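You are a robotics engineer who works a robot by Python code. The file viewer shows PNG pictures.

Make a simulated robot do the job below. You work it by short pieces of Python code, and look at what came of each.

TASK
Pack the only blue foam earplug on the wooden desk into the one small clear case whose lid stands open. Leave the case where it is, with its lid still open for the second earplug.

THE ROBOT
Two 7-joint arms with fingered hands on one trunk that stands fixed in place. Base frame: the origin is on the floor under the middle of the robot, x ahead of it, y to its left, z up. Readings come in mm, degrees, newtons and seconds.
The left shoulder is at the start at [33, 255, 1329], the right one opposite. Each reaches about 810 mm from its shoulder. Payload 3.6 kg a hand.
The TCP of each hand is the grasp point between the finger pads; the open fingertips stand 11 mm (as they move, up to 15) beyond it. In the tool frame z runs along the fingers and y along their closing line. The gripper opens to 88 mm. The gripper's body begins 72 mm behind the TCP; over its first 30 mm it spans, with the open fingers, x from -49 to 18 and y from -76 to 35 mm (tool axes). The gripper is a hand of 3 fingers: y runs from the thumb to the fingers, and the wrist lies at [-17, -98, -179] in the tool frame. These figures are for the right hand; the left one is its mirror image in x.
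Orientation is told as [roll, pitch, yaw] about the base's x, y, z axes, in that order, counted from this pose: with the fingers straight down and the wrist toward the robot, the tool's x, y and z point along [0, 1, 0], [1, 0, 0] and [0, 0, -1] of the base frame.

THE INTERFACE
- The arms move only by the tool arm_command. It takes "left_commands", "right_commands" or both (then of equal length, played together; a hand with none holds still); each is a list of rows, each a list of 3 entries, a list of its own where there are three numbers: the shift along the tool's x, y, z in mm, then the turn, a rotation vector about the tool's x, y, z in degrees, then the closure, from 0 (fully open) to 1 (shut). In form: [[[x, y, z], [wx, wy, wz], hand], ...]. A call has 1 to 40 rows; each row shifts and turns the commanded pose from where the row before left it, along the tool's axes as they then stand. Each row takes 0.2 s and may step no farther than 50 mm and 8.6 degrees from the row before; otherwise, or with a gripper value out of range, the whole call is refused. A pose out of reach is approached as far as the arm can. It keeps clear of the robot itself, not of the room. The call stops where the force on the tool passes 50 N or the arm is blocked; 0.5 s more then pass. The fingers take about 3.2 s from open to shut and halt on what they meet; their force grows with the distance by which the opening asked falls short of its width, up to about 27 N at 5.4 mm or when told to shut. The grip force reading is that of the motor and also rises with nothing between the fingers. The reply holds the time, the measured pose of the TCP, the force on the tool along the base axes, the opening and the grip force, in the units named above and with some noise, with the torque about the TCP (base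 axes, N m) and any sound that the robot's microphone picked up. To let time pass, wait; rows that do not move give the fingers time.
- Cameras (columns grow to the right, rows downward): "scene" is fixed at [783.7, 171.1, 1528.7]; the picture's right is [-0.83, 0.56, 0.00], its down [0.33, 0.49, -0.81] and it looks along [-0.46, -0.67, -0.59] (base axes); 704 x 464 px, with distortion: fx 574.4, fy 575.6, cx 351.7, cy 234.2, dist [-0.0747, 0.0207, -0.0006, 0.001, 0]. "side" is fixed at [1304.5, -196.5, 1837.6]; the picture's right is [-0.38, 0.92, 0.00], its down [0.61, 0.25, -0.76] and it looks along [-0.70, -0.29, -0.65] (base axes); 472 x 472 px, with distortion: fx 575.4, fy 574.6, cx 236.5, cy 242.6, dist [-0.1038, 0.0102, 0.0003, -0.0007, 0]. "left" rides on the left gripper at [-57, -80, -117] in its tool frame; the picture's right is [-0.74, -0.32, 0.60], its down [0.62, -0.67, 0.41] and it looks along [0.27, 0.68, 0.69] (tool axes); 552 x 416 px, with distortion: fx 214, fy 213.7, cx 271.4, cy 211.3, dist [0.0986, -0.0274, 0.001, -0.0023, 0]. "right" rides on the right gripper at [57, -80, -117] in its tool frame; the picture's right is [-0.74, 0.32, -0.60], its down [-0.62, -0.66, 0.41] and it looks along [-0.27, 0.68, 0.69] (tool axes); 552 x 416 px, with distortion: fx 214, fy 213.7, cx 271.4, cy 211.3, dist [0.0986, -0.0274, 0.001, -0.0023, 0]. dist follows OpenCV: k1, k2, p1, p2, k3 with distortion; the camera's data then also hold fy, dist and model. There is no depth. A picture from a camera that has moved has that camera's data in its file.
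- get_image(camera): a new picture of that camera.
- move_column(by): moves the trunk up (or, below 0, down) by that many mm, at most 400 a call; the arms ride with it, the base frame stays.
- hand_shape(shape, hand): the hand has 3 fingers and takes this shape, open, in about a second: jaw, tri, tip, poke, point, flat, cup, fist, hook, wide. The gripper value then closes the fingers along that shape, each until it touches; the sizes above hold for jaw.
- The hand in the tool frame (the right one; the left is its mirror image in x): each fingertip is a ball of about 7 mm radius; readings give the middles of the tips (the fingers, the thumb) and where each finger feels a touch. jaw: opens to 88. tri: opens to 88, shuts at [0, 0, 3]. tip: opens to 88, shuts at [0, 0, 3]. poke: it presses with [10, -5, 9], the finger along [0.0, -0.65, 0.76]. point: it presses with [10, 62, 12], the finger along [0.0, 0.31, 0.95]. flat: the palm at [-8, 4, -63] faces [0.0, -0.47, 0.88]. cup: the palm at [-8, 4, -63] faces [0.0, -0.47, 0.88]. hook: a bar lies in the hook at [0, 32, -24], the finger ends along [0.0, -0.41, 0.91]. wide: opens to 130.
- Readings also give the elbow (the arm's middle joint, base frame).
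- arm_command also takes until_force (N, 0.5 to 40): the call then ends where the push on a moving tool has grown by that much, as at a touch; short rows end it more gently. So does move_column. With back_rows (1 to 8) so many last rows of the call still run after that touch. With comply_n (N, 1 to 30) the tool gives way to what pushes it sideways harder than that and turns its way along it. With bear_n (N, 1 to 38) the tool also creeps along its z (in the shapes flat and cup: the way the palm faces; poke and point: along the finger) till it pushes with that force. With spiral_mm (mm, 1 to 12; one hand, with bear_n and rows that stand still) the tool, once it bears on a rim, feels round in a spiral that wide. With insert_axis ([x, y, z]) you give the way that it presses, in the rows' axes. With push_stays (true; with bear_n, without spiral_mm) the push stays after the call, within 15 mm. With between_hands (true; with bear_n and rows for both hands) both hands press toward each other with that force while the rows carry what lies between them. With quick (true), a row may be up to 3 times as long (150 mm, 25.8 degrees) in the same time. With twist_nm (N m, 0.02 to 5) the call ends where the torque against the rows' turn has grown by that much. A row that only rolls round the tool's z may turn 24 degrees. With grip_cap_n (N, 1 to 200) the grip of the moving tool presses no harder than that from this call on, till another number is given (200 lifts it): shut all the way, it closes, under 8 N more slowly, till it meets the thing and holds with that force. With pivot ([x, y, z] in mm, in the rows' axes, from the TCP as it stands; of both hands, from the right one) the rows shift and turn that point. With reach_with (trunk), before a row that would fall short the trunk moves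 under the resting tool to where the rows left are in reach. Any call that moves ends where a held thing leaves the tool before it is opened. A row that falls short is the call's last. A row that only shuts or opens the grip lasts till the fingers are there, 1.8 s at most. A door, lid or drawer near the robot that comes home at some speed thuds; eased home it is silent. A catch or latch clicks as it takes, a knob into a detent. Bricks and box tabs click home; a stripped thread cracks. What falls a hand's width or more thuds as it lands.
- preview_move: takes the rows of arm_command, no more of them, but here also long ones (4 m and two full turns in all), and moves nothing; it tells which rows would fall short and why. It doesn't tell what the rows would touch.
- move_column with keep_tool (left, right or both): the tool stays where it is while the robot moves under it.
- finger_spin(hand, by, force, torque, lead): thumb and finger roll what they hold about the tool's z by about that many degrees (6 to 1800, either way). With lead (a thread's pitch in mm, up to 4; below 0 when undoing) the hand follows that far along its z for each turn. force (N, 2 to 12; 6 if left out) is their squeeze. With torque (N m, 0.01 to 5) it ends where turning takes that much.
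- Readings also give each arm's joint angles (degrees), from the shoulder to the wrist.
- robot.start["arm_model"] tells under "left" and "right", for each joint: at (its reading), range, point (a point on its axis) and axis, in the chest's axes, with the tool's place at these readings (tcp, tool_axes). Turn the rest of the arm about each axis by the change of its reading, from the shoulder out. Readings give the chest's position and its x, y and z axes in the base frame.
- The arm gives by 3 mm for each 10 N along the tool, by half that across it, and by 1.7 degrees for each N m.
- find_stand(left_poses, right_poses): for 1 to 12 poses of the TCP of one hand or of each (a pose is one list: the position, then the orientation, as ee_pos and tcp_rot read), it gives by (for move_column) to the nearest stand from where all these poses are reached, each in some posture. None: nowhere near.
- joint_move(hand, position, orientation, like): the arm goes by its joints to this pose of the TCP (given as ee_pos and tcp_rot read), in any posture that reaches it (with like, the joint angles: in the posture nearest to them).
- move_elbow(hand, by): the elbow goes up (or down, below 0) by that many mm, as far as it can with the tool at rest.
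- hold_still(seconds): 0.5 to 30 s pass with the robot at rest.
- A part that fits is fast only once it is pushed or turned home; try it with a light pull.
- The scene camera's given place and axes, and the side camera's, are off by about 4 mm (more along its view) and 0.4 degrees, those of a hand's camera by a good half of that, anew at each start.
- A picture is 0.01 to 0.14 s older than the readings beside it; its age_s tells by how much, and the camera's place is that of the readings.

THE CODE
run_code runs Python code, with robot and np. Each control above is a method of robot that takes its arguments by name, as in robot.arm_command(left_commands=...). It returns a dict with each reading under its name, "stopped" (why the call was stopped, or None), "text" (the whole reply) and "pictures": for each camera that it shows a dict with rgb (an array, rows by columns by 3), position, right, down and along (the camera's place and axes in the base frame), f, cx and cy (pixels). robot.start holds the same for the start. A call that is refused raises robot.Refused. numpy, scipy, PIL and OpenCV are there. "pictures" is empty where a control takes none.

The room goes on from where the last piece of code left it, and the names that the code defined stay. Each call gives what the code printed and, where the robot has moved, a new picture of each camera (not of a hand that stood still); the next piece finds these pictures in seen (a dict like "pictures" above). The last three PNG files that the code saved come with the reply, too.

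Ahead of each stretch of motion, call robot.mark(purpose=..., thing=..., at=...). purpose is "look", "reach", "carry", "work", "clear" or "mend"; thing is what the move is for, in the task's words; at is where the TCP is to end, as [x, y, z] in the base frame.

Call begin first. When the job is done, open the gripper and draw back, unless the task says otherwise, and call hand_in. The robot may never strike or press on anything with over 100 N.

Request:
begin()

```text
The code runs in /workdir/runs/start0.
time: 0.0
left_ee_pos: [494.1, -36.7, 1143.7]
left_tcp_rot: [0.1, 0.0, 0.0]
left_ft_force: [0.4, 0.7, -0.2]
left_moment: [-0.01, 0.0, 0.03]
left_gripper_width: 87.5
left_grasp_force: 0.0
left_shape: jaw
left_fingertips: [[-10.2, 51.1, 3.5], [10.0, 50.6, 3.1], [0.5, -51.6, 0.6]]
left_joint angles: [60.3, -2.5, -54.5, 93.5, 16.7, -107.6, 58.1]
left_elbow: [303.5, 215.5, 1177.7]
right_ee_pos: [246.9, -332.1, 955.1]
right_tcp_rot: [0.1, 0.1, 0.0]
right_ft_force: [-0.7, -0.1, 0.2]
right_moment: [0.01, -0.02, 0.0]
right_gripper_width: 87.8
right_grasp_force: 0.1
right_shape: jaw
right_fingertips: [[10.4, 51.4, 2.9], [-10.0, 51.6, 3.0], [0.3, -50.1, 1.6]]
right_joint angles: [-43.0, 32.6, 12.9, 143.9, 19.5, -62.4, 21.5]
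right_elbow: [-130.0, -424.0, 1124.1]
trunk travel left (down, up): [-471.0, 286.0]
chest position: [15.8, 0.2, 1328.0]
chest axes: [[0.9994, 0.0002, -0.0343], [-0.0002, 1.0, 0.0011], [0.0343, -0.0011, 0.9994]]
at 0 s; pictures: scene, right, left, side
```

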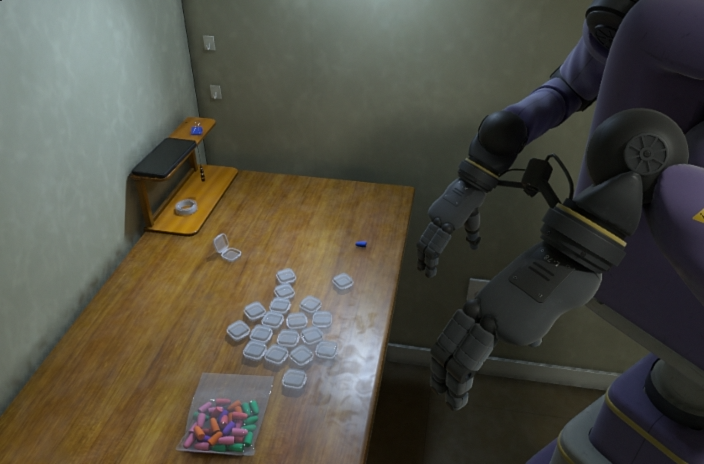

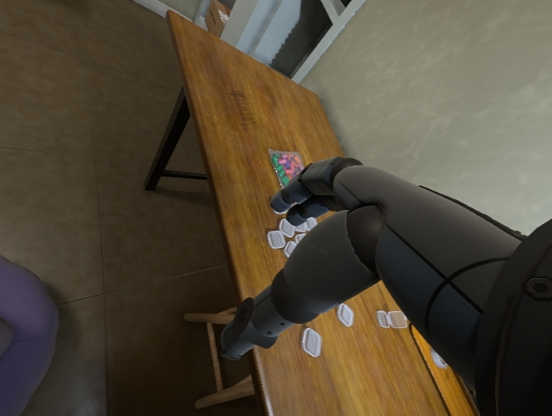

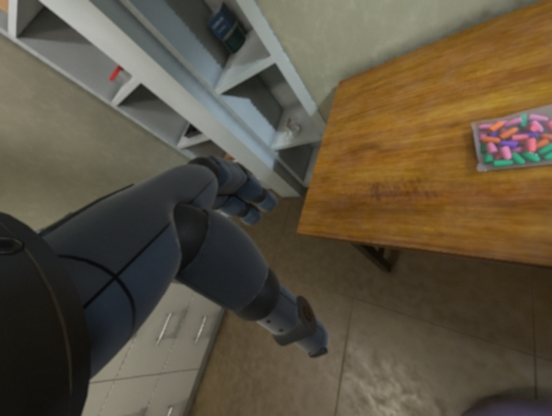

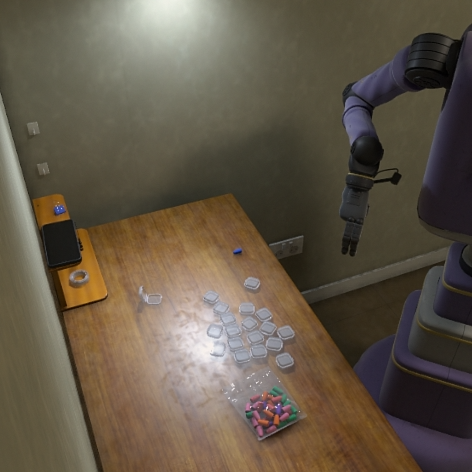

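```python
import cv2, json
from PIL import Image
S=robot.start
print(S.keys())
P=S['pictures']
for k,v in P.items():
    print(k,{a:(b if a!='rgb' else b.shape) for a,b in v.items()})
print(S['arm_model'])
def crop(p,box,s,name):
    im=Image.fromarray(p['rgb'] if isinstance(p,dict) else p).crop(box)
    im=im.resize((im.width*s,im.height*s),Image.BICUBIC); im.save(name)
crop(P['scene'],(190,205,390,315),6,'a.png')
crop(P['side'],(120,225,280,325),7,'b.png')
crop(P['right'],(250,270,450,416),6,'c.png')
```

```text
dict_keys(['stopped', 'text', 'time', 'left_ee_pos', 'left_tcp_rot', 'left_ft_force', 'left_moment', 'left_gripper_width', 'left_grasp_force', 'left_shape', 'left_fingertips', 'left_joint angles', 'left_elbow', 'right_ee_pos', 'right_tcp_rot', 'right_ft_force', 'right_moment', 'right_gripper_width', 'right_grasp_force', 'right_shape', 'right_fingertips', 'right_joint angles', 'right_elbow', 'trunk travel left (down, up)', 'chest position', 'chest axes', 'pictures', 'arm_model'])
scene {'position': array([ 783.7,  171.1, 1528.7]), 'right': array([-0.8252,  0.5648,  0.    ]), 'down': array([ 0.3328,  0.4862, -0.808 ]), 'along': array([-0.4564, -0.6668, -0.5892]), 'f': 574.4, 'cx': 351.7, 'cy': 234.2, 'fy': 575.6, 'dist': array([-0.0747,  0.0207, -0.0006,  0.001 ,  0.    ]), 'model': 'radial', 'age_s': 0.091, 'rgb': (464, 704, 3)}
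right {'position': array([ 167.6, -276.5, 1074.1]), 'right': array([ 0.32  , -0.7349,  0.5979]), 'down': array([-0.6648, -0.6239, -0.411 ]), 'along': array([ 0.675 , -0.266 , -0.6882]), 'f': 214.0, 'cx': 271.4, 'cy': 211.3, 'fy': 213.7, 'dist': array([ 0.0986, -0.0274,  0.001 , -0.0023,  0.    ]), 'model': 'radial', 'age_s': 0.036, 'rgb': (416, 552, 3)}
left {'position': array([ 414.3,  -94.3, 1259.9]), 'right': array([-0.3196, -0.7343, -0.5989]), 'down': array([-0.6657,  0.6238, -0.4096]), 'along': array([ 0.6744,  0.2678, -0.6881]), 'f': 214.0, 'cx': 271.4, 'cy': 211.3, 'fy': 213.7, 'dist': array([ 0.0986, -0.0274,  0.001 , -0.0023,  0.    ]), 'model': 'radial', 'age_s': 0.037, 'rgb': (416, 552, 3)}
side {'position': array([1304.5, -196.5, 1837.6]), 'right': array([-0.3814,  0.9244,  0.    ]), 'down': array([ 0.6051,  0.2496, -0.756 ]), 'along': array([-0.6988, -0.2883, -0.6546]), 'f': 575.4, 'cx': 236.5, 'cy': 242.6, 'fy': 574.6, 'dist': array([-0.1038,  0.0102,  0.0003, -0.0007,  0.    ]), 'model': 'radial', 'age_s': 0.093, 'rgb': (472, 472, 3)}
{'left': {'at': [60.33, -2.52, -54.52, 93.54, 16.7, -107.64, 58.11], 'range': [[-66.0, 170.0], [-23.0, 147.0], [-147.0, 147.0], [2.0, 144.0], [-164.0, 164.0], [-115.0, 115.0], [-172.0, 172.0]], 'point': [[17.7, 188.0, 0.6], [17.7, 256.0, 0.5], [99.0, 251.8, -45.6], [296.2, 218.4, -138.1], [340.5, 141.1, -100.5], [379.9, -17.3, 7.7], [414.5, -17.3, -35.0]], 'axis': [[0.0, -1.0, 0.0011], [0.4935, 0.0009, 0.8697], [-0.8689, 0.0446, 0.493], [-0.4241, -0.5805, -0.6951], [-0.2011, 0.8087, -0.5527], [-0.66, -0.5289, -0.5336], [-0.6289, 0.0004, 0.7775]], 'slides': [False, False, False, False, False, False, False], 'tcp': [483.8, -34.1, -167.7], 'tool_axes': [[-0.0003, 1.0, -0.0007], [0.9994, 0.0003, 0.0344], [0.0344, -0.0007, -0.9994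]]}, 'right': {'at': [-43.02, 32.63, 12.86, 143.92, 19.49, -62.38, 21.47], 'range': [[-66.0, 170.0], [-23.0, 147.0], [-147.0, 147.0], [2.0, 144.0], [-164.0, 164.0], [-115.0, 115.0], [-172.0, 172.0]], 'point': [[17.7, -185.2, 1.0], [17.7, -253.2, 1.0], [-36.0, -303.7, -56.6], [-138.1, -427.1, -208.0], [-43.3, -410.8, -217.5], [139.2, -347.1, -186.4], [173.9, -347.0, -229.1]], 'axis': [[0.0, -1.0, 0.0011], [-0.7323, 0.0007, 0.681], [-0.5735, -0.5399, -0.6161], [0.195, -0.8205, 0.5374], [0.9321, 0.3256, 0.1588], [0.2857, -0.9302, 0.2303], [0.6294, 0.0009, -0.7771]], 'slides': [False, False, False, False, False, False, False], 'tcp': [243.2, -330.2, -361.8], 'tool_axes': [[-0.0014, 1.0, 0.0001], [0.9994, 0.0014, 0.035], [0.035, 0.0001, -0.9994]]}}
at 0 s; pictures: a.png, b.png, c.png
```

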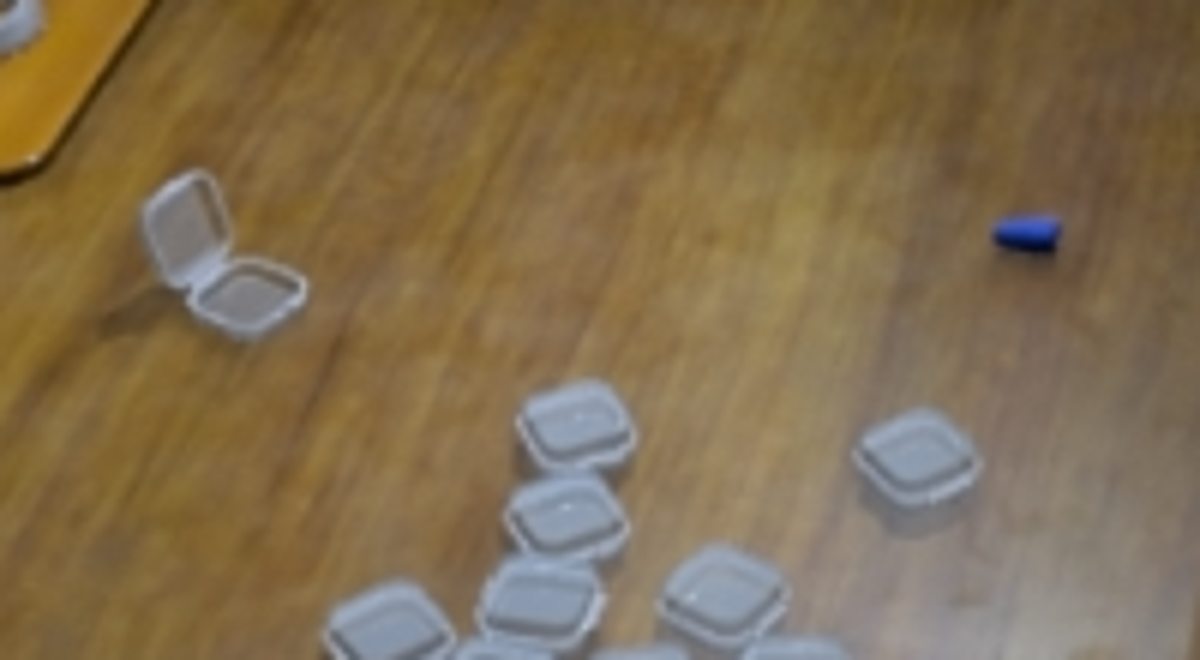

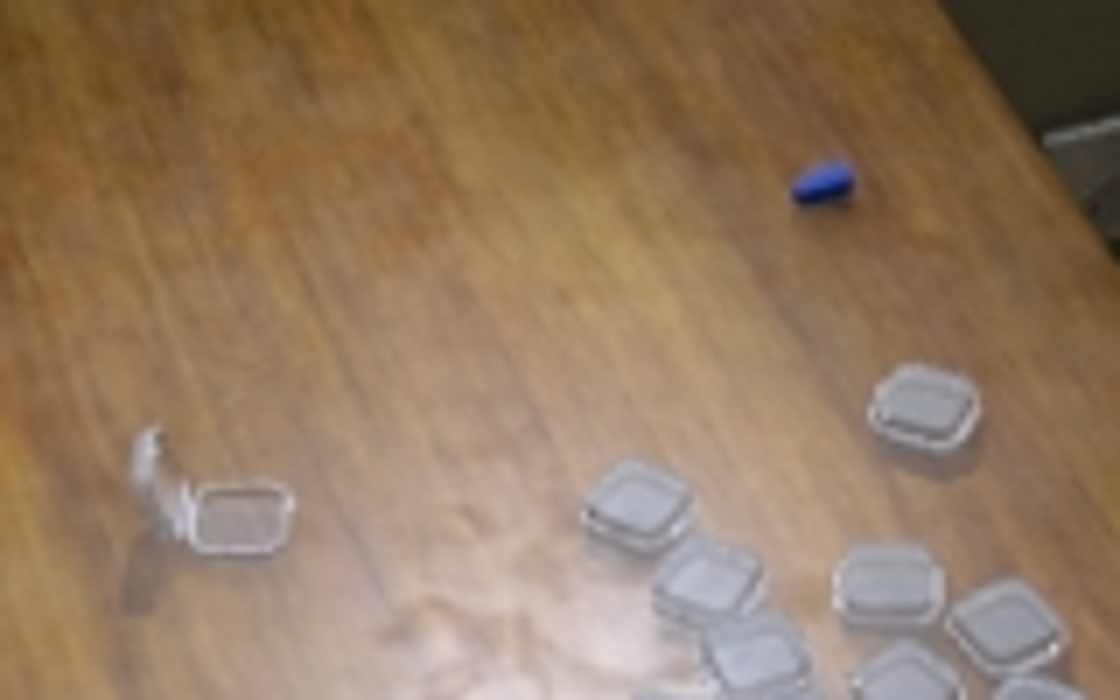

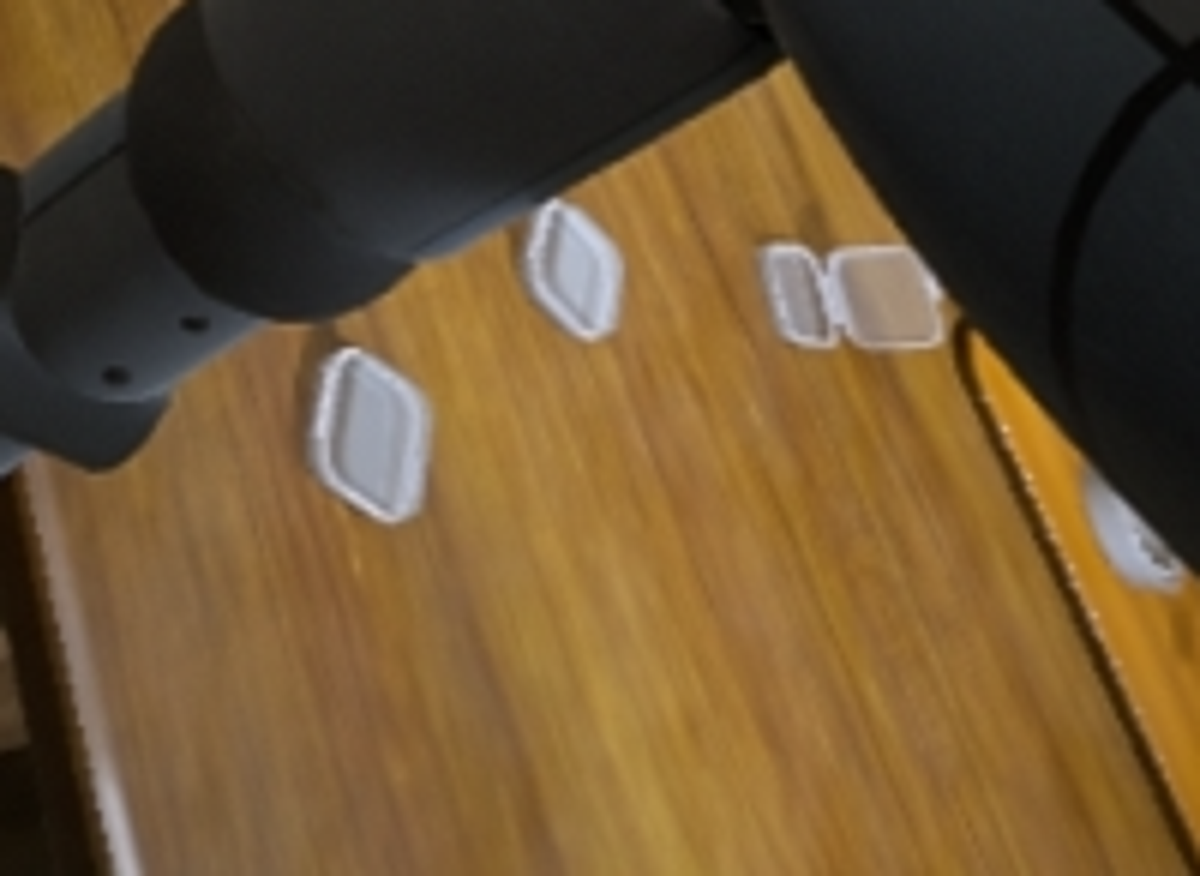

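```python
from scipy.spatial.transform import Rotation as Rot
from scipy.optimize import least_squares
np.set_printoptions(precision=2,suppress=True)
def KD(p):
    return np.array([[p['f'],0,p['cx']],[0,p['fy'],p['cy']],[0,0,1.]]),np.array(p['dist'],float)
def RM(p):
    M=np.array([p['right'],p['down'],p['along']],float)
    u,s,vt=np.linalg.svd(M); return u@vt
def ray(p,uv):
    K,D=KD(p)
    n=cv2.undistortPointsIter(np.array([[uv]],float),K,D,None,None,(3,100,1e-9))[0,0]
    d=RM(p).T@np.array([n[0],n[1],1.]); return np.array(p['position'],float),d/np.linalg.norm(d)
def proj(p,X):
    K,D=KD(p); X=np.atleast_2d(np.array(X,float))
    c=(X-p['position'])@RM(p).T
    return cv2.projectPoints(c,np.zeros(3),np.zeros(3),K,D)[0][:,0]
def tri(*obs):
    A=np.zeros((3,3));b=np.zeros(3)
    rs=[ray(p,uv) for p,uv in obs]
    for o,d in rs:
        M=np.eye(3)-np.outer(d,d);A+=M;b+=M@o
    X=np.linalg.solve(A,b)
    return X,[round(float(np.linalg.norm(np.cross(X-o,d))),1) for o,d in rs]
def onz(p,uv,z):
    o,d=ray(p,uv); return o+d*(z-o[2])/d[2]
def avg(cam,n=8):
    ps=[robot.get_image(camera=cam) for i in range(n)]
    ps=[q['pictures'][cam] if 'pictures' in q else q for q in ps]
    p=dict(ps[-1]); p['rgb']=np.clip(np.mean([q['rgb'].astype(float) for q in ps],0)+.5,0,255).astype(np.uint8)
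    for k in ['position','right','down','along']: p[k]=np.mean([q[k] for q in ps],0)
    return p
A={c:avg(c) for c in ['scene','side','right']}
def cp(box,s,xy): return (box[0]+(xy[0]+.5)/s-.5, box[1]+(xy[1]+.5)/s-.5)
b1=(190,205);b2=(120,225);b3=(250,270)
print('plug',tri((A['scene'],cp(b1,6,(1028,234))),(A['side'],cp(b2,7,(824,184)))))
print('case',tri((A['scene'],cp(b1,6,(248,295))),(A['side'],cp(b2,7,(241,518))),(A['right'],cp(b3,6,(798,296)))))
print('case closed',tri((A['scene'],cp(b1,6,(918,457))),(A['side'],cp(b2,7,(925,408))),(A['right'],cp(b3,6,(370,435)))))
print('corner',tri((A['scene'],(413.5,186.5)),(A['side'],(231,193.5))))
def multi(items,name):
    ims=[]
    for p,c,r,s in items:
        im=Image.fromarray(p['rgb']).crop((c[0]-r,c[1]-r,c[0]+r,c[1]+r)).resize((2*r*s,2*r*s),Image.BICUBIC); ims.append(im)
    W=sum(i.width for i in ims);H=max(i.height for i in ims)
    o=Image.new('RGB',(W,H));x=0
    for i in ims:o.paste(i,(x,0));x+=i.width
    o.save(name)
multi([(A['scene'],(361,244),15,20),(A['side'],(237,251),15,20)],'a.png')
multi([(A['scene'],(228,248),20,15),(A['side'],(151,295),20,15),(A['right'],(392,319),20,15)],'b.png')
```

```text
plug (array([ 195.31, -651.76,  767.17]), [1.3, 1.3])
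case (array([ 444.44, -782.12,  761.27]), [4.1, 3.3, 4.0])
case closed (array([ 296.49, -569.29,  764.62]), [2.5, 2.0, 3.0])
corner (array([ -56.52, -776.86,  762.74]), [0.1, 0.1])
at 0 s; pictures: a.png, b.png
```

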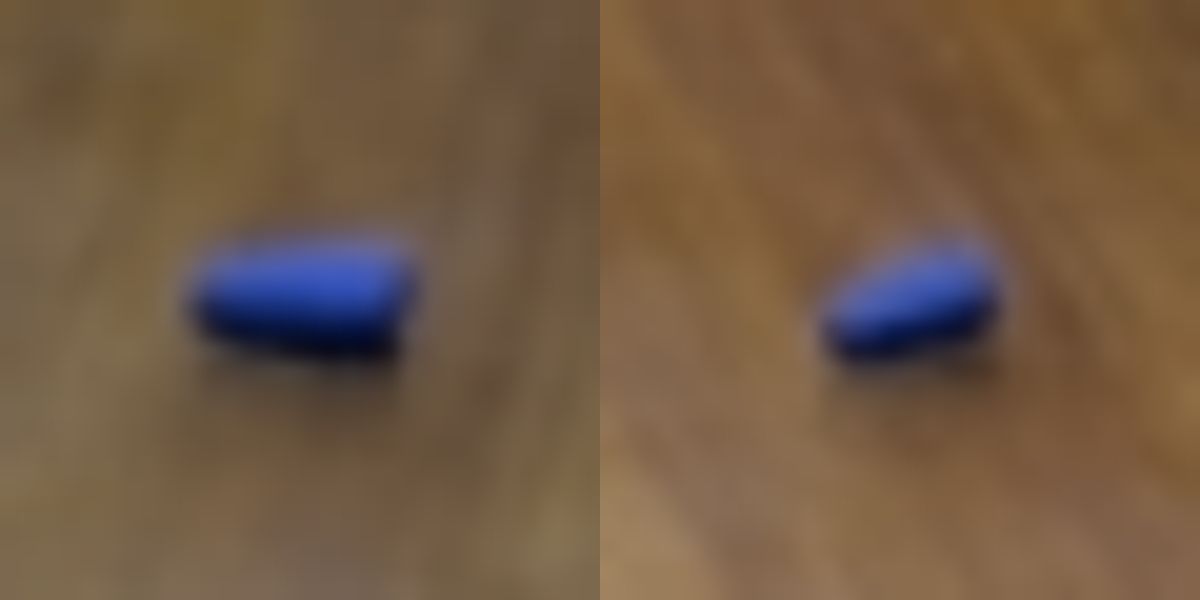

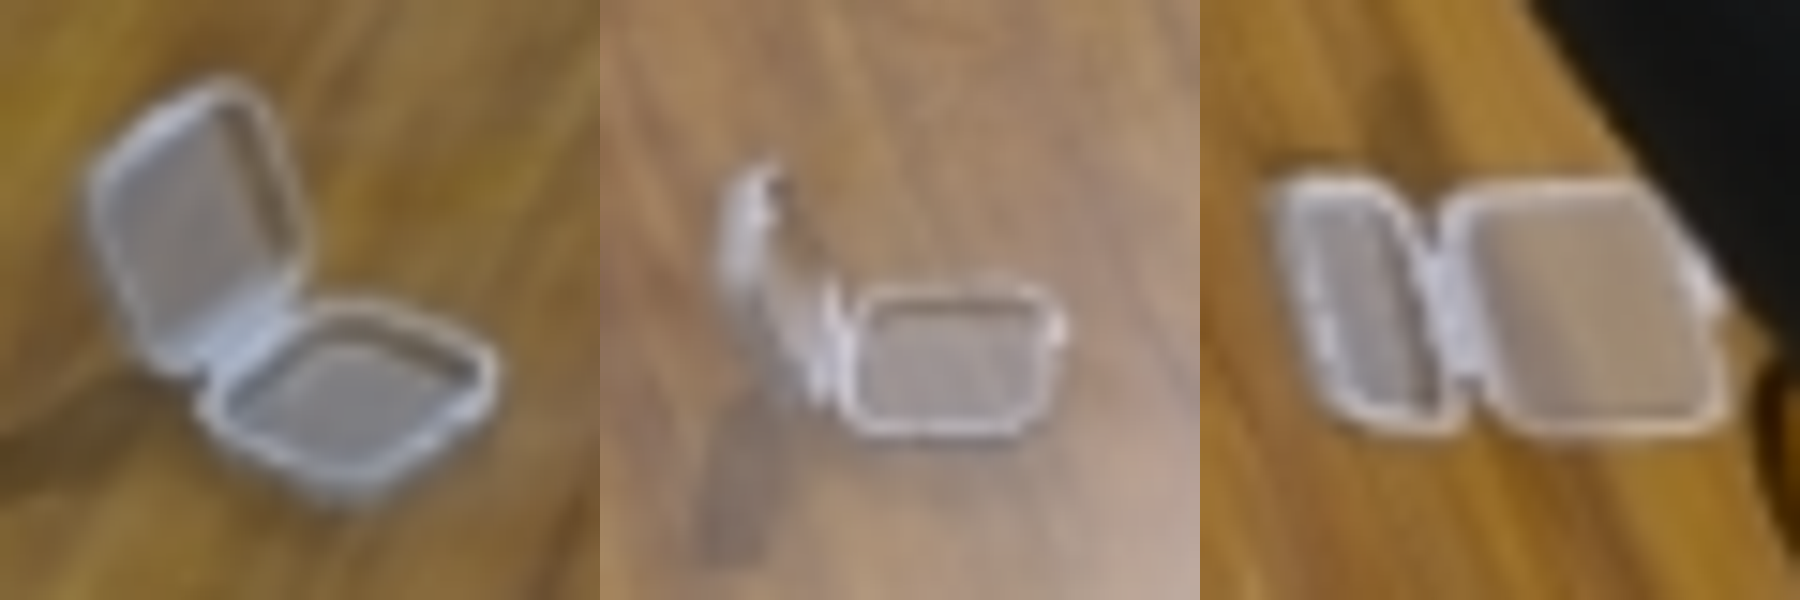

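```python
def rect(p,c,r,z,s=6):
    n=int(2*r*s)
    g=(np.arange(n)+.5)/s-r
    # up = +x, left = +y
    X=c[0]-g[:,None]+0*g[None,:]; Y=c[1]-g[None,:]+0*g[:,None]
    uv=proj(p,np.stack([X.ravel(),Y.ravel(),np.full(n*n,z)],1)).reshape(n,n,2).astype(np.float32)
    im=cv2.remap(p['rgb'],uv[...,0],uv[...,1],cv2.INTER_CUBIC)
    st=10 if r<100 else 100
    for x in np.arange(np.ceil((c[0]-r)/st)*st,c[0]+r,st):
        for y in np.arange(np.ceil((c[1]-r)/st)*st,c[1]+r,st):
            cv2.circle(im,(int((c[1]-y+r)*s),int((c[0]-x+r)*s)),1,(255,0,0),-1)
        cv2.putText(im,str(int(x)),(0,int((c[0]-x+r)*s)+4),0,.35,(255,255,0))
    for y in np.arange(np.ceil((c[1]-r)/st)*st,c[1]+r,st):
        cv2.putText(im,str(int(y)),(int((c[1]-y+r)*s)-15,n-3),0,.35,(255,255,0))
    return im
def sv(ims,name): Image.fromarray(np.hstack(ims)).save(name)
sv([rect(A[c],(400,-600),500,760,.8) for c in ['scene','side']],'a.png')
sv([rect(A[c],(195,-652),35,766,8) for c in ['scene','side']],'b.png')
sv([rect(A[c],(444,-782),45,765,6) for c in ['scene','side','right']],'c.png')
print(tri((A['scene'],cp((346,229),20,(190,300))),(A['side'],cp((222,236),20,(222,330)))))
print(tri((A['scene'],cp((346,229),20,(410,298))),(A['side'],cp((222,236),20,(395,283)))))
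print('lid top',tri((A['scene'],cp((208,228),15,(160,115))),(A['side'],cp((131,275),15,(165,210))),(A['right'],cp((372,299),15,(495,280)))))
print('hinge',tri((A['scene'],cp((208,228),15,(245,345))),(A['side'],cp((131,275),15,(235,355))),(A['right'],cp((372,299),15,(250,310)))))
print('latch',tri((A['scene'],cp((208,228),15,(440,430))),(A['side'],cp((131,275),15,(450,360))),(A['right'],cp((372,299),15,(110,305)))))
```

```text
(array([ 203.36, -662.5 ,  764.87]), [2.0, 2.0])
(array([ 188.32, -642.58,  769.7 ]), [0.7, 0.7])
lid top (array([ 458.1 , -805.92,  801.11]), [4.4, 3.5, 5.2])
hinge (array([ 453.03, -799.85,  763.52]), [3.7, 3.4, 3.4])
latch (array([ 437.22, -767.25,  761.01]), [4.1, 3.0, 3.6])
at 0 s; pictures: a.png, b.png, c.png
```

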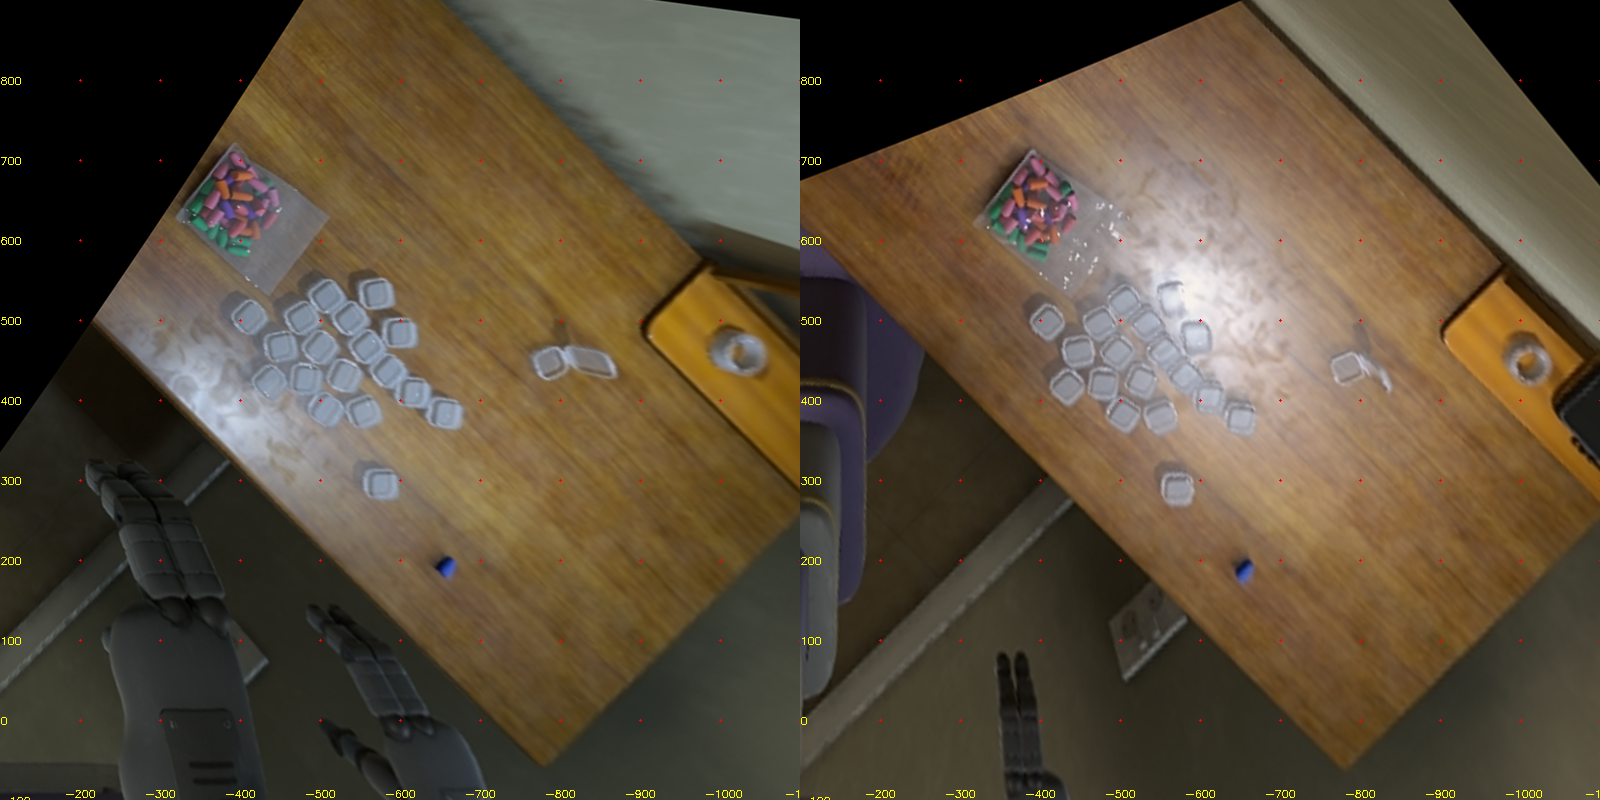

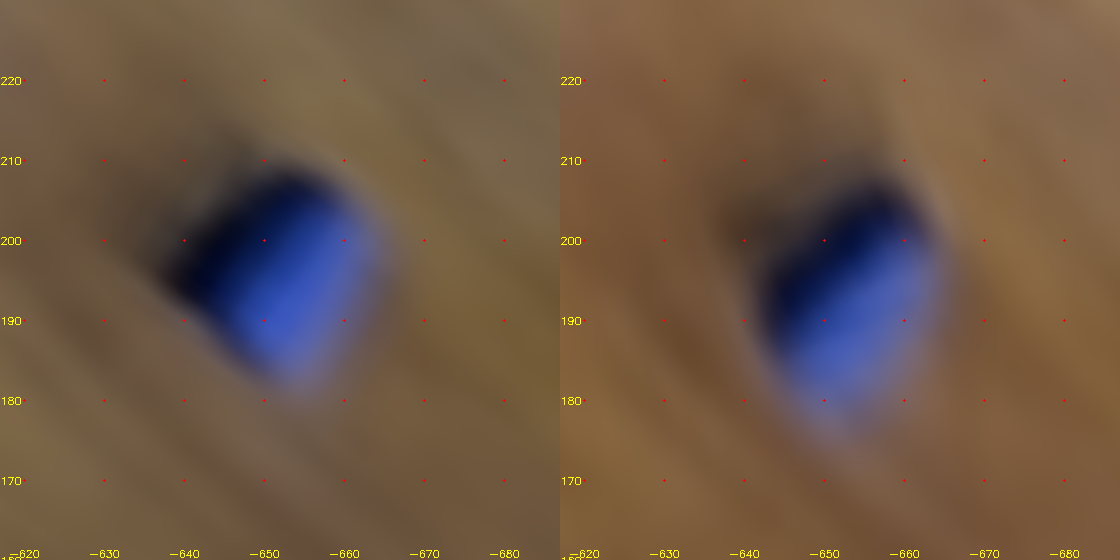

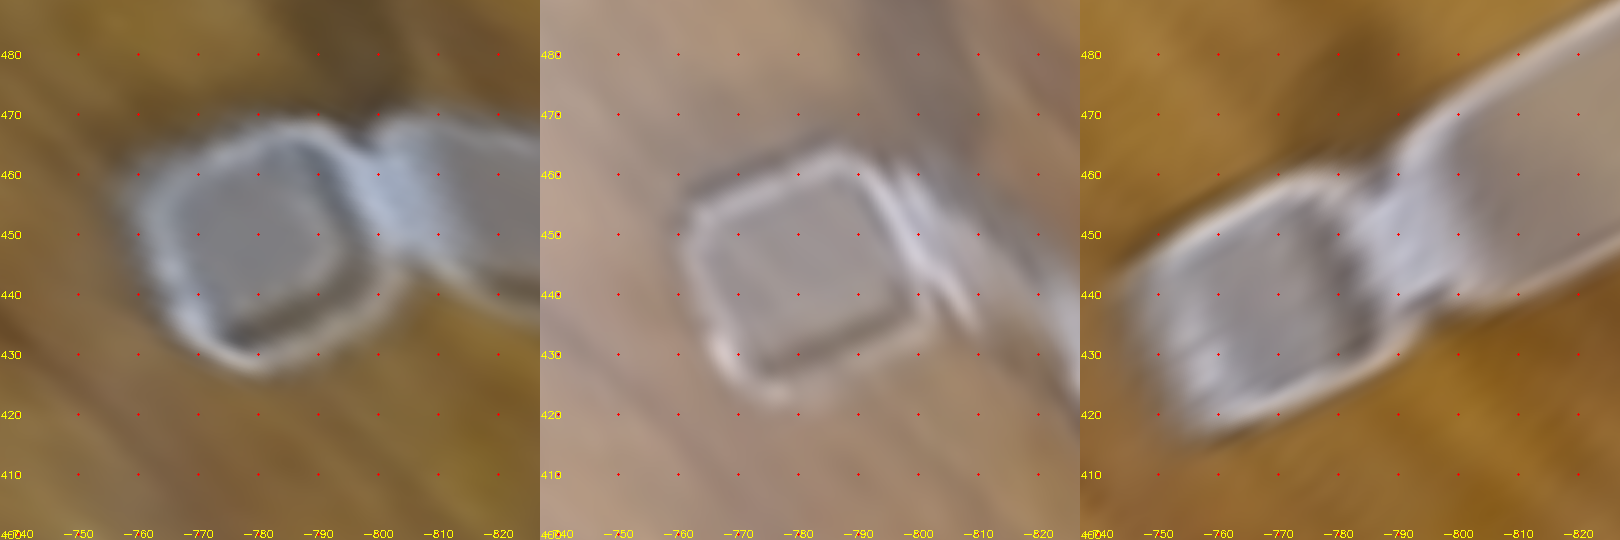

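```python
R0=np.array([[0,1,0],[1,0,0],[0,0,-1.]]).T
def Rof(rpy): return Rot.from_euler('xyz',rpy,degrees=True).as_matrix()@R0
def rpyof(R): return Rot.from_matrix(R@R0.T).as_euler('xyz',degrees=True)
def Rt(yaw,ty=0,tx=0): return Rof([0,0,yaw])@Rot.from_euler('y',ty,degrees=True).as_matrix()@Rot.from_euler('x',tx,degrees=True).as_matrix()
def pose(p,R): return [float(v) for v in list(p)+list(rpyof(R))]
for yaw,ty in [(48,0),(30,0),(-132,0),(-42,0)]:
    r=robot.find_stand(right_poses=[pose((195,-652,770),Rt(yaw,ty))]); print('plug',yaw,ty,r['text'])
for yaw,ty in [(24,0),(24,-15),(24,-30),(24,-45),(0,0),(0,-15),(-20,0),(-66,0),(-110,0),(-135,0),(-156,0),(-156,15),(-156,30)]:
    R=Rt(yaw,ty)
    r=robot.find_stand(right_poses=[pose((444,-782,775),R)]); print('case',yaw,ty,np.array((444,-782,775))+R@[-17,-98,-179],r['text'])
multi([(A['scene'],(455,220),70,6),(A['scene'],(490,345),70,6)],'a.png')
multi([(A['side'],(360,200),70,6)],'b.png')
```

```text
plug 48 0 by: -400.0
plug 30 0 by: -300.0
plug -132 0 by: -100.0
plug -42 0 by: -100.0
case 24 0 [ 361.39 -837.39  954.  ] by: None
case 24 -15 [ 342.31 -794.54  952.3 ] by: -400.0
case 24 -30 [ 324.06 -753.55  938.52] by: -400.0
case 24 -45 [ 307.88 -717.21  913.59] by: -400.0
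case 0 0 [ 346. -799.  954.] by: None
case 0 -15 [ 346.   -752.09  952.3 ] by: -400.0
case -20 0 [ 346.1  -764.46  954.  ] by: -400.0
case -66 0 [ 388.61 -699.39  954.  ] by: -400.0
case -110 0 [ 461.54 -684.1   954.  ] by: -400.0
case -135 0 [ 501.28 -700.68  954.  ] by: -400.0
case -156 0 [ 526.61 -726.61  954.  ] by: None
case -156 15 [ 508.   -684.82  943.5 ] by: -400.0
case -156 30 [ 491.14 -646.93  921.52] by: -400.0
at 0 s; pictures: scene, side, a.png, b.png
```

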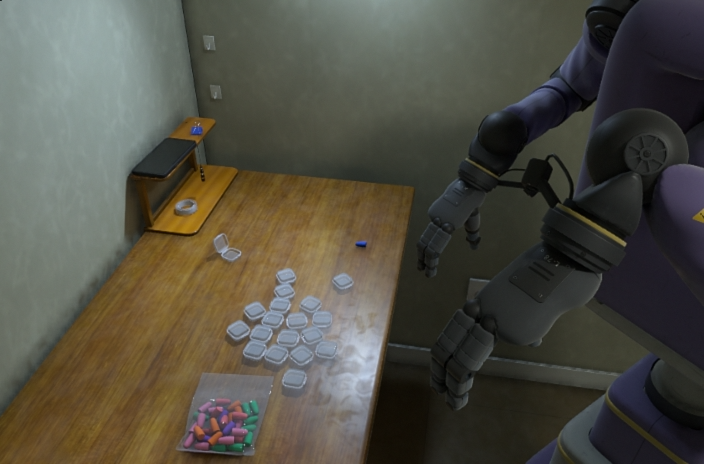

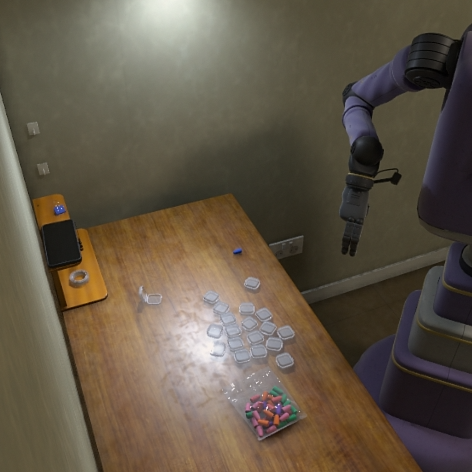

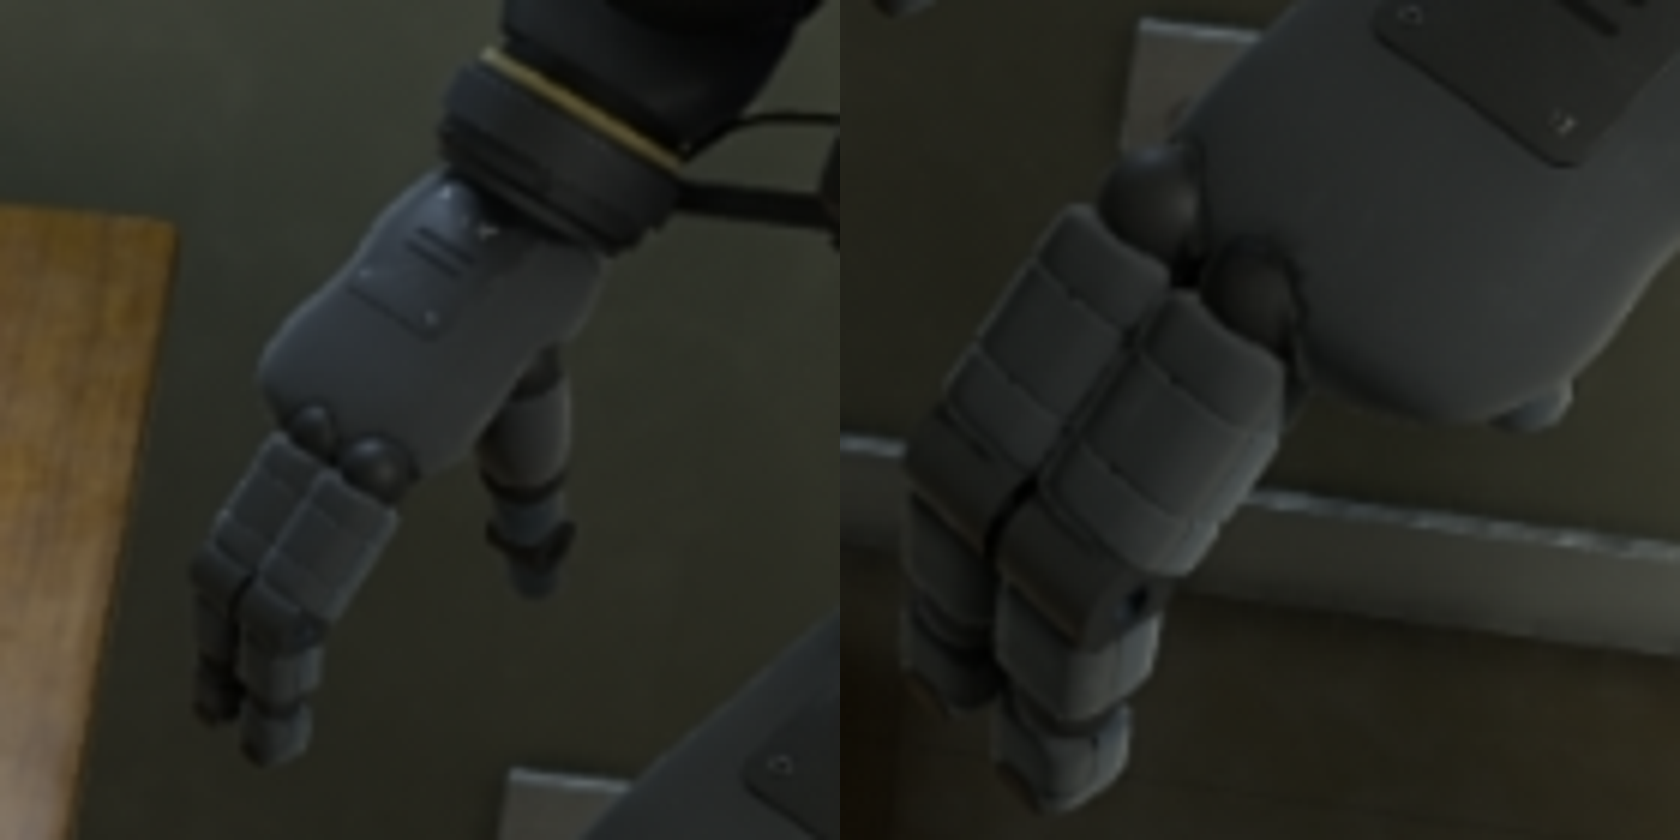

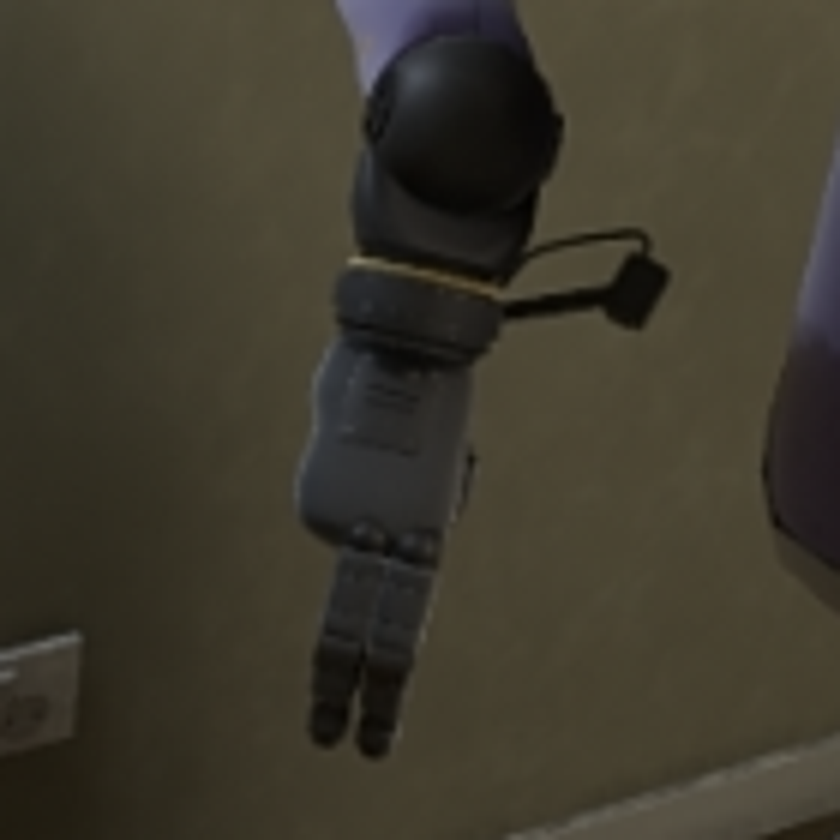

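```python
print('desk corner left cam',onz(P['left'],(299,233),758),onz(P['left'],(550,263),758))
print('right cam',onz(P['right'],(167,12),758),onz(P['right'],(265,410),758))
def rows_between(p0,Ra,p1,Rb,g0,g1,n):
    rows=[];rv=Rot.from_matrix(Ra.T@Rb).as_rotvec()
    p0=np.array(p0,float);p1=np.array(p1,float)
    for i in range(n):
        R=Ra@Rot.from_rotvec(rv*i/n).as_matrix()
        rows.append([(R.T@(p1-p0)/n).tolist(),np.degrees(rv/n).tolist(),float(g0+(g1-g0)*(i+1)/n)])
    return rows
p0=np.array(S['right_ee_pos']);Rs=Rof(S['right_tcp_rot'])
for yaw,yc,ty in [(-132,-156,15),(48,24,-20)]:
    rows=rows_between(p0,Rs,(195,-652,860),Rt(yaw),0,.6,16)+rows_between((195,-652,860),Rt(yaw),(195,-652,768),Rt(yaw),.6,.6,3)
    print(robot.preview_move(right_commands=rows)['text'])
    rows+=rows_between((195,-652,768),Rt(yaw),(444,-782,775),Rt(yc,ty),.6,.6,8)
    print(robot.preview_move(right_commands=rows)['text'])
AM=S['arm_model']['right']
def fk(q,M=AM):
    R=np.eye(3);t=np.zeros(3);pts=[]
    for i in range(7):
        a=np.array(M['axis'][i]);a=a/np.linalg.norm(a);p=np.array(M['point'][i])
        pts.append(R@p+t)
        Ri=Rot.from_rotvec(a*np.radians(q[i]-M['at'][i])).as_matrix()
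        t=R@(p-Ri@p)+t;R=R@Ri
    return R@np.array(M['tcp'])+t,R@np.array(M['tool_axes']).T,pts
for e in [2,10,20,30,60]:
    q=list(AM['at']);q[3]=e
    x,R,pts=fk(q);print(e,np.linalg.norm(pts[5]-pts[1]))
```

```text
desk corner left cam [766.31  52.79 758.  ] [ 461.26 -254.66  758.  ]
right cam [751.3   45.28 758.  ] [ 192.75 -512.01  758.  ]
every row is in reach
right fingertips at the last pose, as now bent (base frame): [[168.0, -696.0, 769.0], [154.0, -683.0, 769.0], [229.0, -614.0, 771.0]]
right hand would fall short: row 22, 23, 24, 25, 26, 27 (row 22: the arm is stretched; short by 6.0 mm and 0.0 degrees; the last pose is in reach with the trunk moved by -400.0 mm; with reach_with the robot looks for a place from which the rows are in reach)
right fingertips at the last pose, as now bent (base frame): [[402.0, -811.0, 779.0], [394.0, -794.0, 774.0], [491.0, -761.0, 778.0]]
right hand would fall short: row 19 (row 19: the arm is stretched; short by 31.0 mm and 0.0 degrees; the last pose is in reach with the trunk moved by -150.0 mm; with reach_with the robot looks for a place from which the rows are in reach)
right fingertips at the last pose, as now bent (base frame): [[222.0, -607.0, 769.0], [236.0, -620.0, 769.0], [161.0, -689.0, 771.0]]
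right hand would fall short: row 19, 20, 21, 22, 23, 24, 25, 26, 27 (row 19: the arm is stretched; short by 31.0 mm and 0.0 degrees; the last pose is in reach with the trunk moved by -350.0 mm; with reach_with the robot looks for a place from which the rows are in reach)
right fingertips at the last pose, as now bent (base frame): [[487.0, -753.0, 773.0], [495.0, -770.0, 780.0], [398.0, -802.0, 778.0]]
2 600.8770623286241
10 602.7502474328238
20 600.9690394987972
30 594.6214138478364
60 548.8378015681427
at 0 s; pictures: scene, side
```

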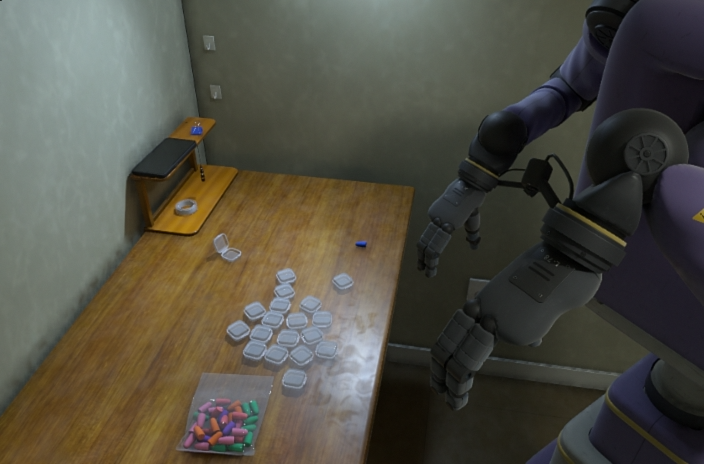

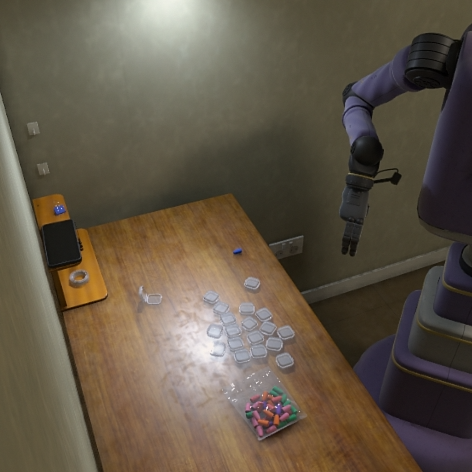

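```python
def fs(w,R):
    return robot.find_stand(right_poses=[pose(np.array(w)-R@[-17,-98,-179],R)])['by']
R=Rt(0,0,-40)
print(R@[-17,-98,-179])
for z in [1130,950]:
    print(z,[(x,fs((x,-255,z),R)) for x in range(560,960,30)])
```

```text
[-190.13  -17.     74.13]
1130 [(560, -200.0), (590, -300.0), (620, -400.0), (650, -400.0), (680, -400.0), (710, None), (740, None), (770, None), (800, None), (830, None), (860, None), (890, None), (920, None), (950, None)]
950 [(560, -300.0), (590, -300.0), (620, -400.0), (650, -400.0), (680, -400.0), (710, -400.0), (740, None), (770, None), (800, None), (830, None), (860, None), (890, None), (920, None), (950, None)]
at 0 s; pictures: scene, side
```

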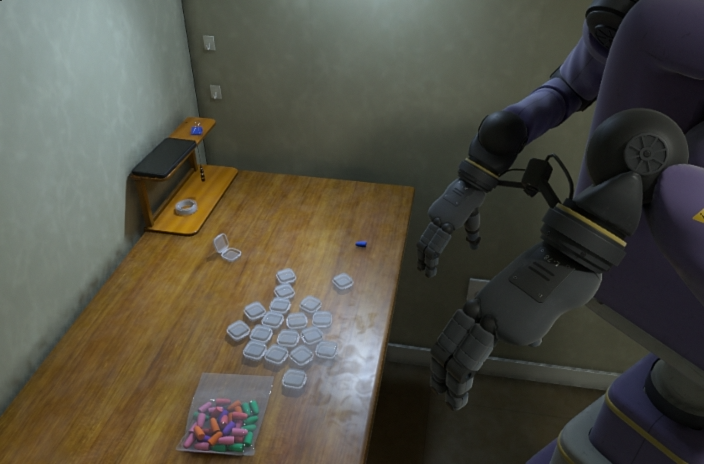

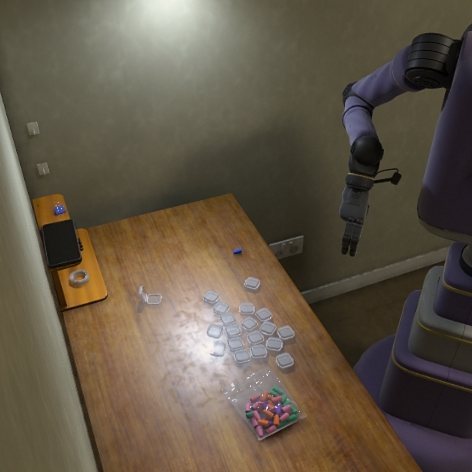

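```python
lo=np.array(AM['range'])[:,0];hi=np.array(AM['range'])[:,1]
def iks(p,R,cp_,pitch,n=25):
    C=Rot.from_euler('y',pitch,degrees=True).as_matrix();cp_=np.array(cp_,float)
    pc=C.T@(np.array(p)-cp_);Rc=C.T@R;out=[]
    rng=np.random.default_rng(0)
    for k in range(n):
        def f(q):
            x,Rq,_=fk(q);return np.r_[x-pc,200*Rot.from_matrix(Rq.T@Rc).as_rotvec()]
        r=least_squares(f,lo+(hi-lo)*rng.uniform(.2,.8,7),bounds=(lo,hi),max_nfev=30)
        if r.cost<.5: out.append((r.x,C@fk(r.x)[2][3]+cp_,min(np.min(r.x-lo),np.min(hi-r.x))))
    return sorted(out,key=lambda o:-o[2])
for nm,p,R,c,pt in [('pickA0',(195,-652,768),Rt(-132),(16,0,1328),2),('pickA',(195,-652,768),Rt(-132),(110,0,928),20),('hovA',(195,-652,850),Rt(-132),(110,0,928),20),('placeA',(444,-782,775),Rt(-156,15),(110,0,928),20),
                    ('pickB',(195,-652,768),Rt(48),(110,0,928),20),('placeB',(444,-782,775),Rt(24,-20),(110,0,928),20)]:
    o=iks(p,R,c,pt,10);print(nm,len(o))
    for q,e,m in o[:4]:print('   ',q.round(),e.round(),round(m))
```

```text
pickA0 8
    [  42.   66. -108.   64. -114.   55.  -24.] [ 126. -526. 1206.] 39
    [   8.   63.  -51.   64. -134.   68.  -35.] [  69. -521. 1169.] 30
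    [ 38.   5. 101.  64. -76. -47.  67.] [ 210. -312. 1076.] 28
    [ 29.   5.  87.  64. -65. -55.  71.] [ 177. -309. 1056.] 28
pickA 7
    [ 139.   12.   98.  123. -113.  -27.    7.] [ 390. -346. 1066.] 21
    [ 149.   14.  102.  123. -132.  -18.   22.] [ 360. -354. 1106.] 21
    [  68.  133.  -70.  123. -103.   88.  -50.] [  -9. -500. 1060.] 14
    [  90.  129.  -77.  123. -111.  103.  -54.] [ -33. -515.  987.] 12
hovA 7
    [ 93.  22.  63. 119. -89. -90.  -5.] [ 400. -392.  856.] 25
    [ 133.    8.   80.  119. -116.  -47.    5.] [ 406. -326. 1046.] 25
    [  86.  130.  -60.  119. -103.  112.  -62.] [ -34. -507. 1011.] 3
    [ 141.    7.   84.  119.   56.   40. -169.] [ 389. -321. 1081.] 3
placeA 8
    [ 110.   27.   85.   45. -122.  -78.   92.] [ 392. -420.  926.] 37
    [125.  29. 112.  45.  20.  68. -76.] [ 380. -428.  981.] 35
    [100.  29.  66.  45. -98. -87.  88.] [ 384. -429.  889.] 28
    [-35. 120.  16.  45. -85.  88. -45.] [ 278. -518.  995.] 27
pickB 7
    [ 77. 130. -85.  85. -29.  80.  74.] [ -23. -510. 1022.] 17
    [ -46.   52.   93.   85.  112. -109.  -81.] [ -26. -518.  856.] 6
    [ -42.   53.   92.   85.  109. -111.  -80.] [ -21. -519.  846.] 4
    [-41.  53.  92.  85. -71. 112. 100.] [ -18. -519.  842.] 3
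placeB 8
    [-17.  87.  49.  51. 109. -67. -77.] [ 144. -566.  915.] 48
    [  5.  85.  33.  51. 103. -70. -76.] [ 147. -565.  904.] 45
    [-21.  87.  53.  50. -70.  67. 103.] [ 144. -566.  916.] 45
    [-23.  87.  54.  51. 110. -67. -77.] [ 144. -566.  916.] 43
at 0 s; pictures: none, as the robot has not moved
```

```python
def rows_from(poses,gs):
    rows=[]
    for (pa,Ra),(pb,Rb),g in zip(poses[:-1],poses[1:],gs):
        rows.append([(Ra.T@(pb-pa)).tolist(),np.degrees(Rot.from_matrix(Ra.T@Rb).as_rotvec()).tolist(),float(g)])
    return rows
def ease(n):
    t=np.linspace(0,1,n+1);return .5*t+.5*(.5-.5*np.cos(np.pi*t))
def line(p0,Ra,p1,Rb,n):
    rv=Rot.from_matrix(Ra.T@Rb).as_rotvec();p0=np.array(p0,float);p1=np.array(p1,float)
    return [(p0+(p1-p0)*s,Ra@Rot.from_rotvec(rv*s).as_matrix()) for s in ease(n)]
def cur(r): return np.array(r['right_ee_pos'],float),Rof(r['right_tcp_rot'])
rows=rows_from(line(p0,Rs,(195,-652,965),Rt(48),10),np.minimum(.55,np.arange(1,11)*.06))
print(robot.preview_move(right_commands=rows)['text'])
robot.mark(purpose='reach',thing='blue foam earplug',at=[195,-652,770])
r=robot.arm_command(right_commands=rows);print(r['text'])
H1=avg('right');r1=r
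```

```text
every row is in reach
right fingertips at the last pose, as now bent (base frame): [[221.0, -607.0, 965.0], [236.0, -620.0, 965.0], [161.0, -689.0, 967.0]]
time: 3.1
left_ee_pos: [493.6, -36.7, 1143.4]
left_tcp_rot: [0.1, 0.1, 0.0]
left_ft_force: [0.0, 0.0, 0.0]
left_moment: [0.0, -0.02, 0.01]
left_gripper_width: 87.5
left_grasp_force: 0.0
left_shape: jaw
left_fingertips: [[-10.2, 51.1, 3.5], [10.0, 50.6, 3.1], [0.5, -51.6, 0.6]]
left_joint angles: [60.2, -2.4, -54.5, 93.7, 16.7, -107.7, 58.1]
left_elbow: [302.7, 218.8, 1179.9]
right_ee_pos: [193.5, -650.5, 968.3]
right_tcp_rot: [0.0, -0.1, 47.9]
right_ft_force: [0.1, -0.5, 0.0]
right_moment: [0.01, 0.02, 0.02]
right_gripper_width: 38.4
right_grasp_force: 0.0
right_shape: jaw
right_fingertips: [[9.6, 27.4, 3.8], [-9.7, 26.9, 2.8], [0.2, -27.7, 2.8]]
right_joint angles: [-40.4, 56.1, 47.1, 71.3, 104.3, -83.0, -94.3]
right_elbow: [-57.8, -526.0, 1201.1]
right joints allow a turn about the tool's z of: [180.0, -100.0]
trunk travel left (down, up): [-471.0, 286.0]
chest position: [15.0, -1.7, 1328.8]
chest axes: [[0.9994, 0.0001, -0.0341], [0.0, 1.0, 0.0018], [0.0341, -0.0018, 0.9994]]
at 3 s; pictures: scene, right, side
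```

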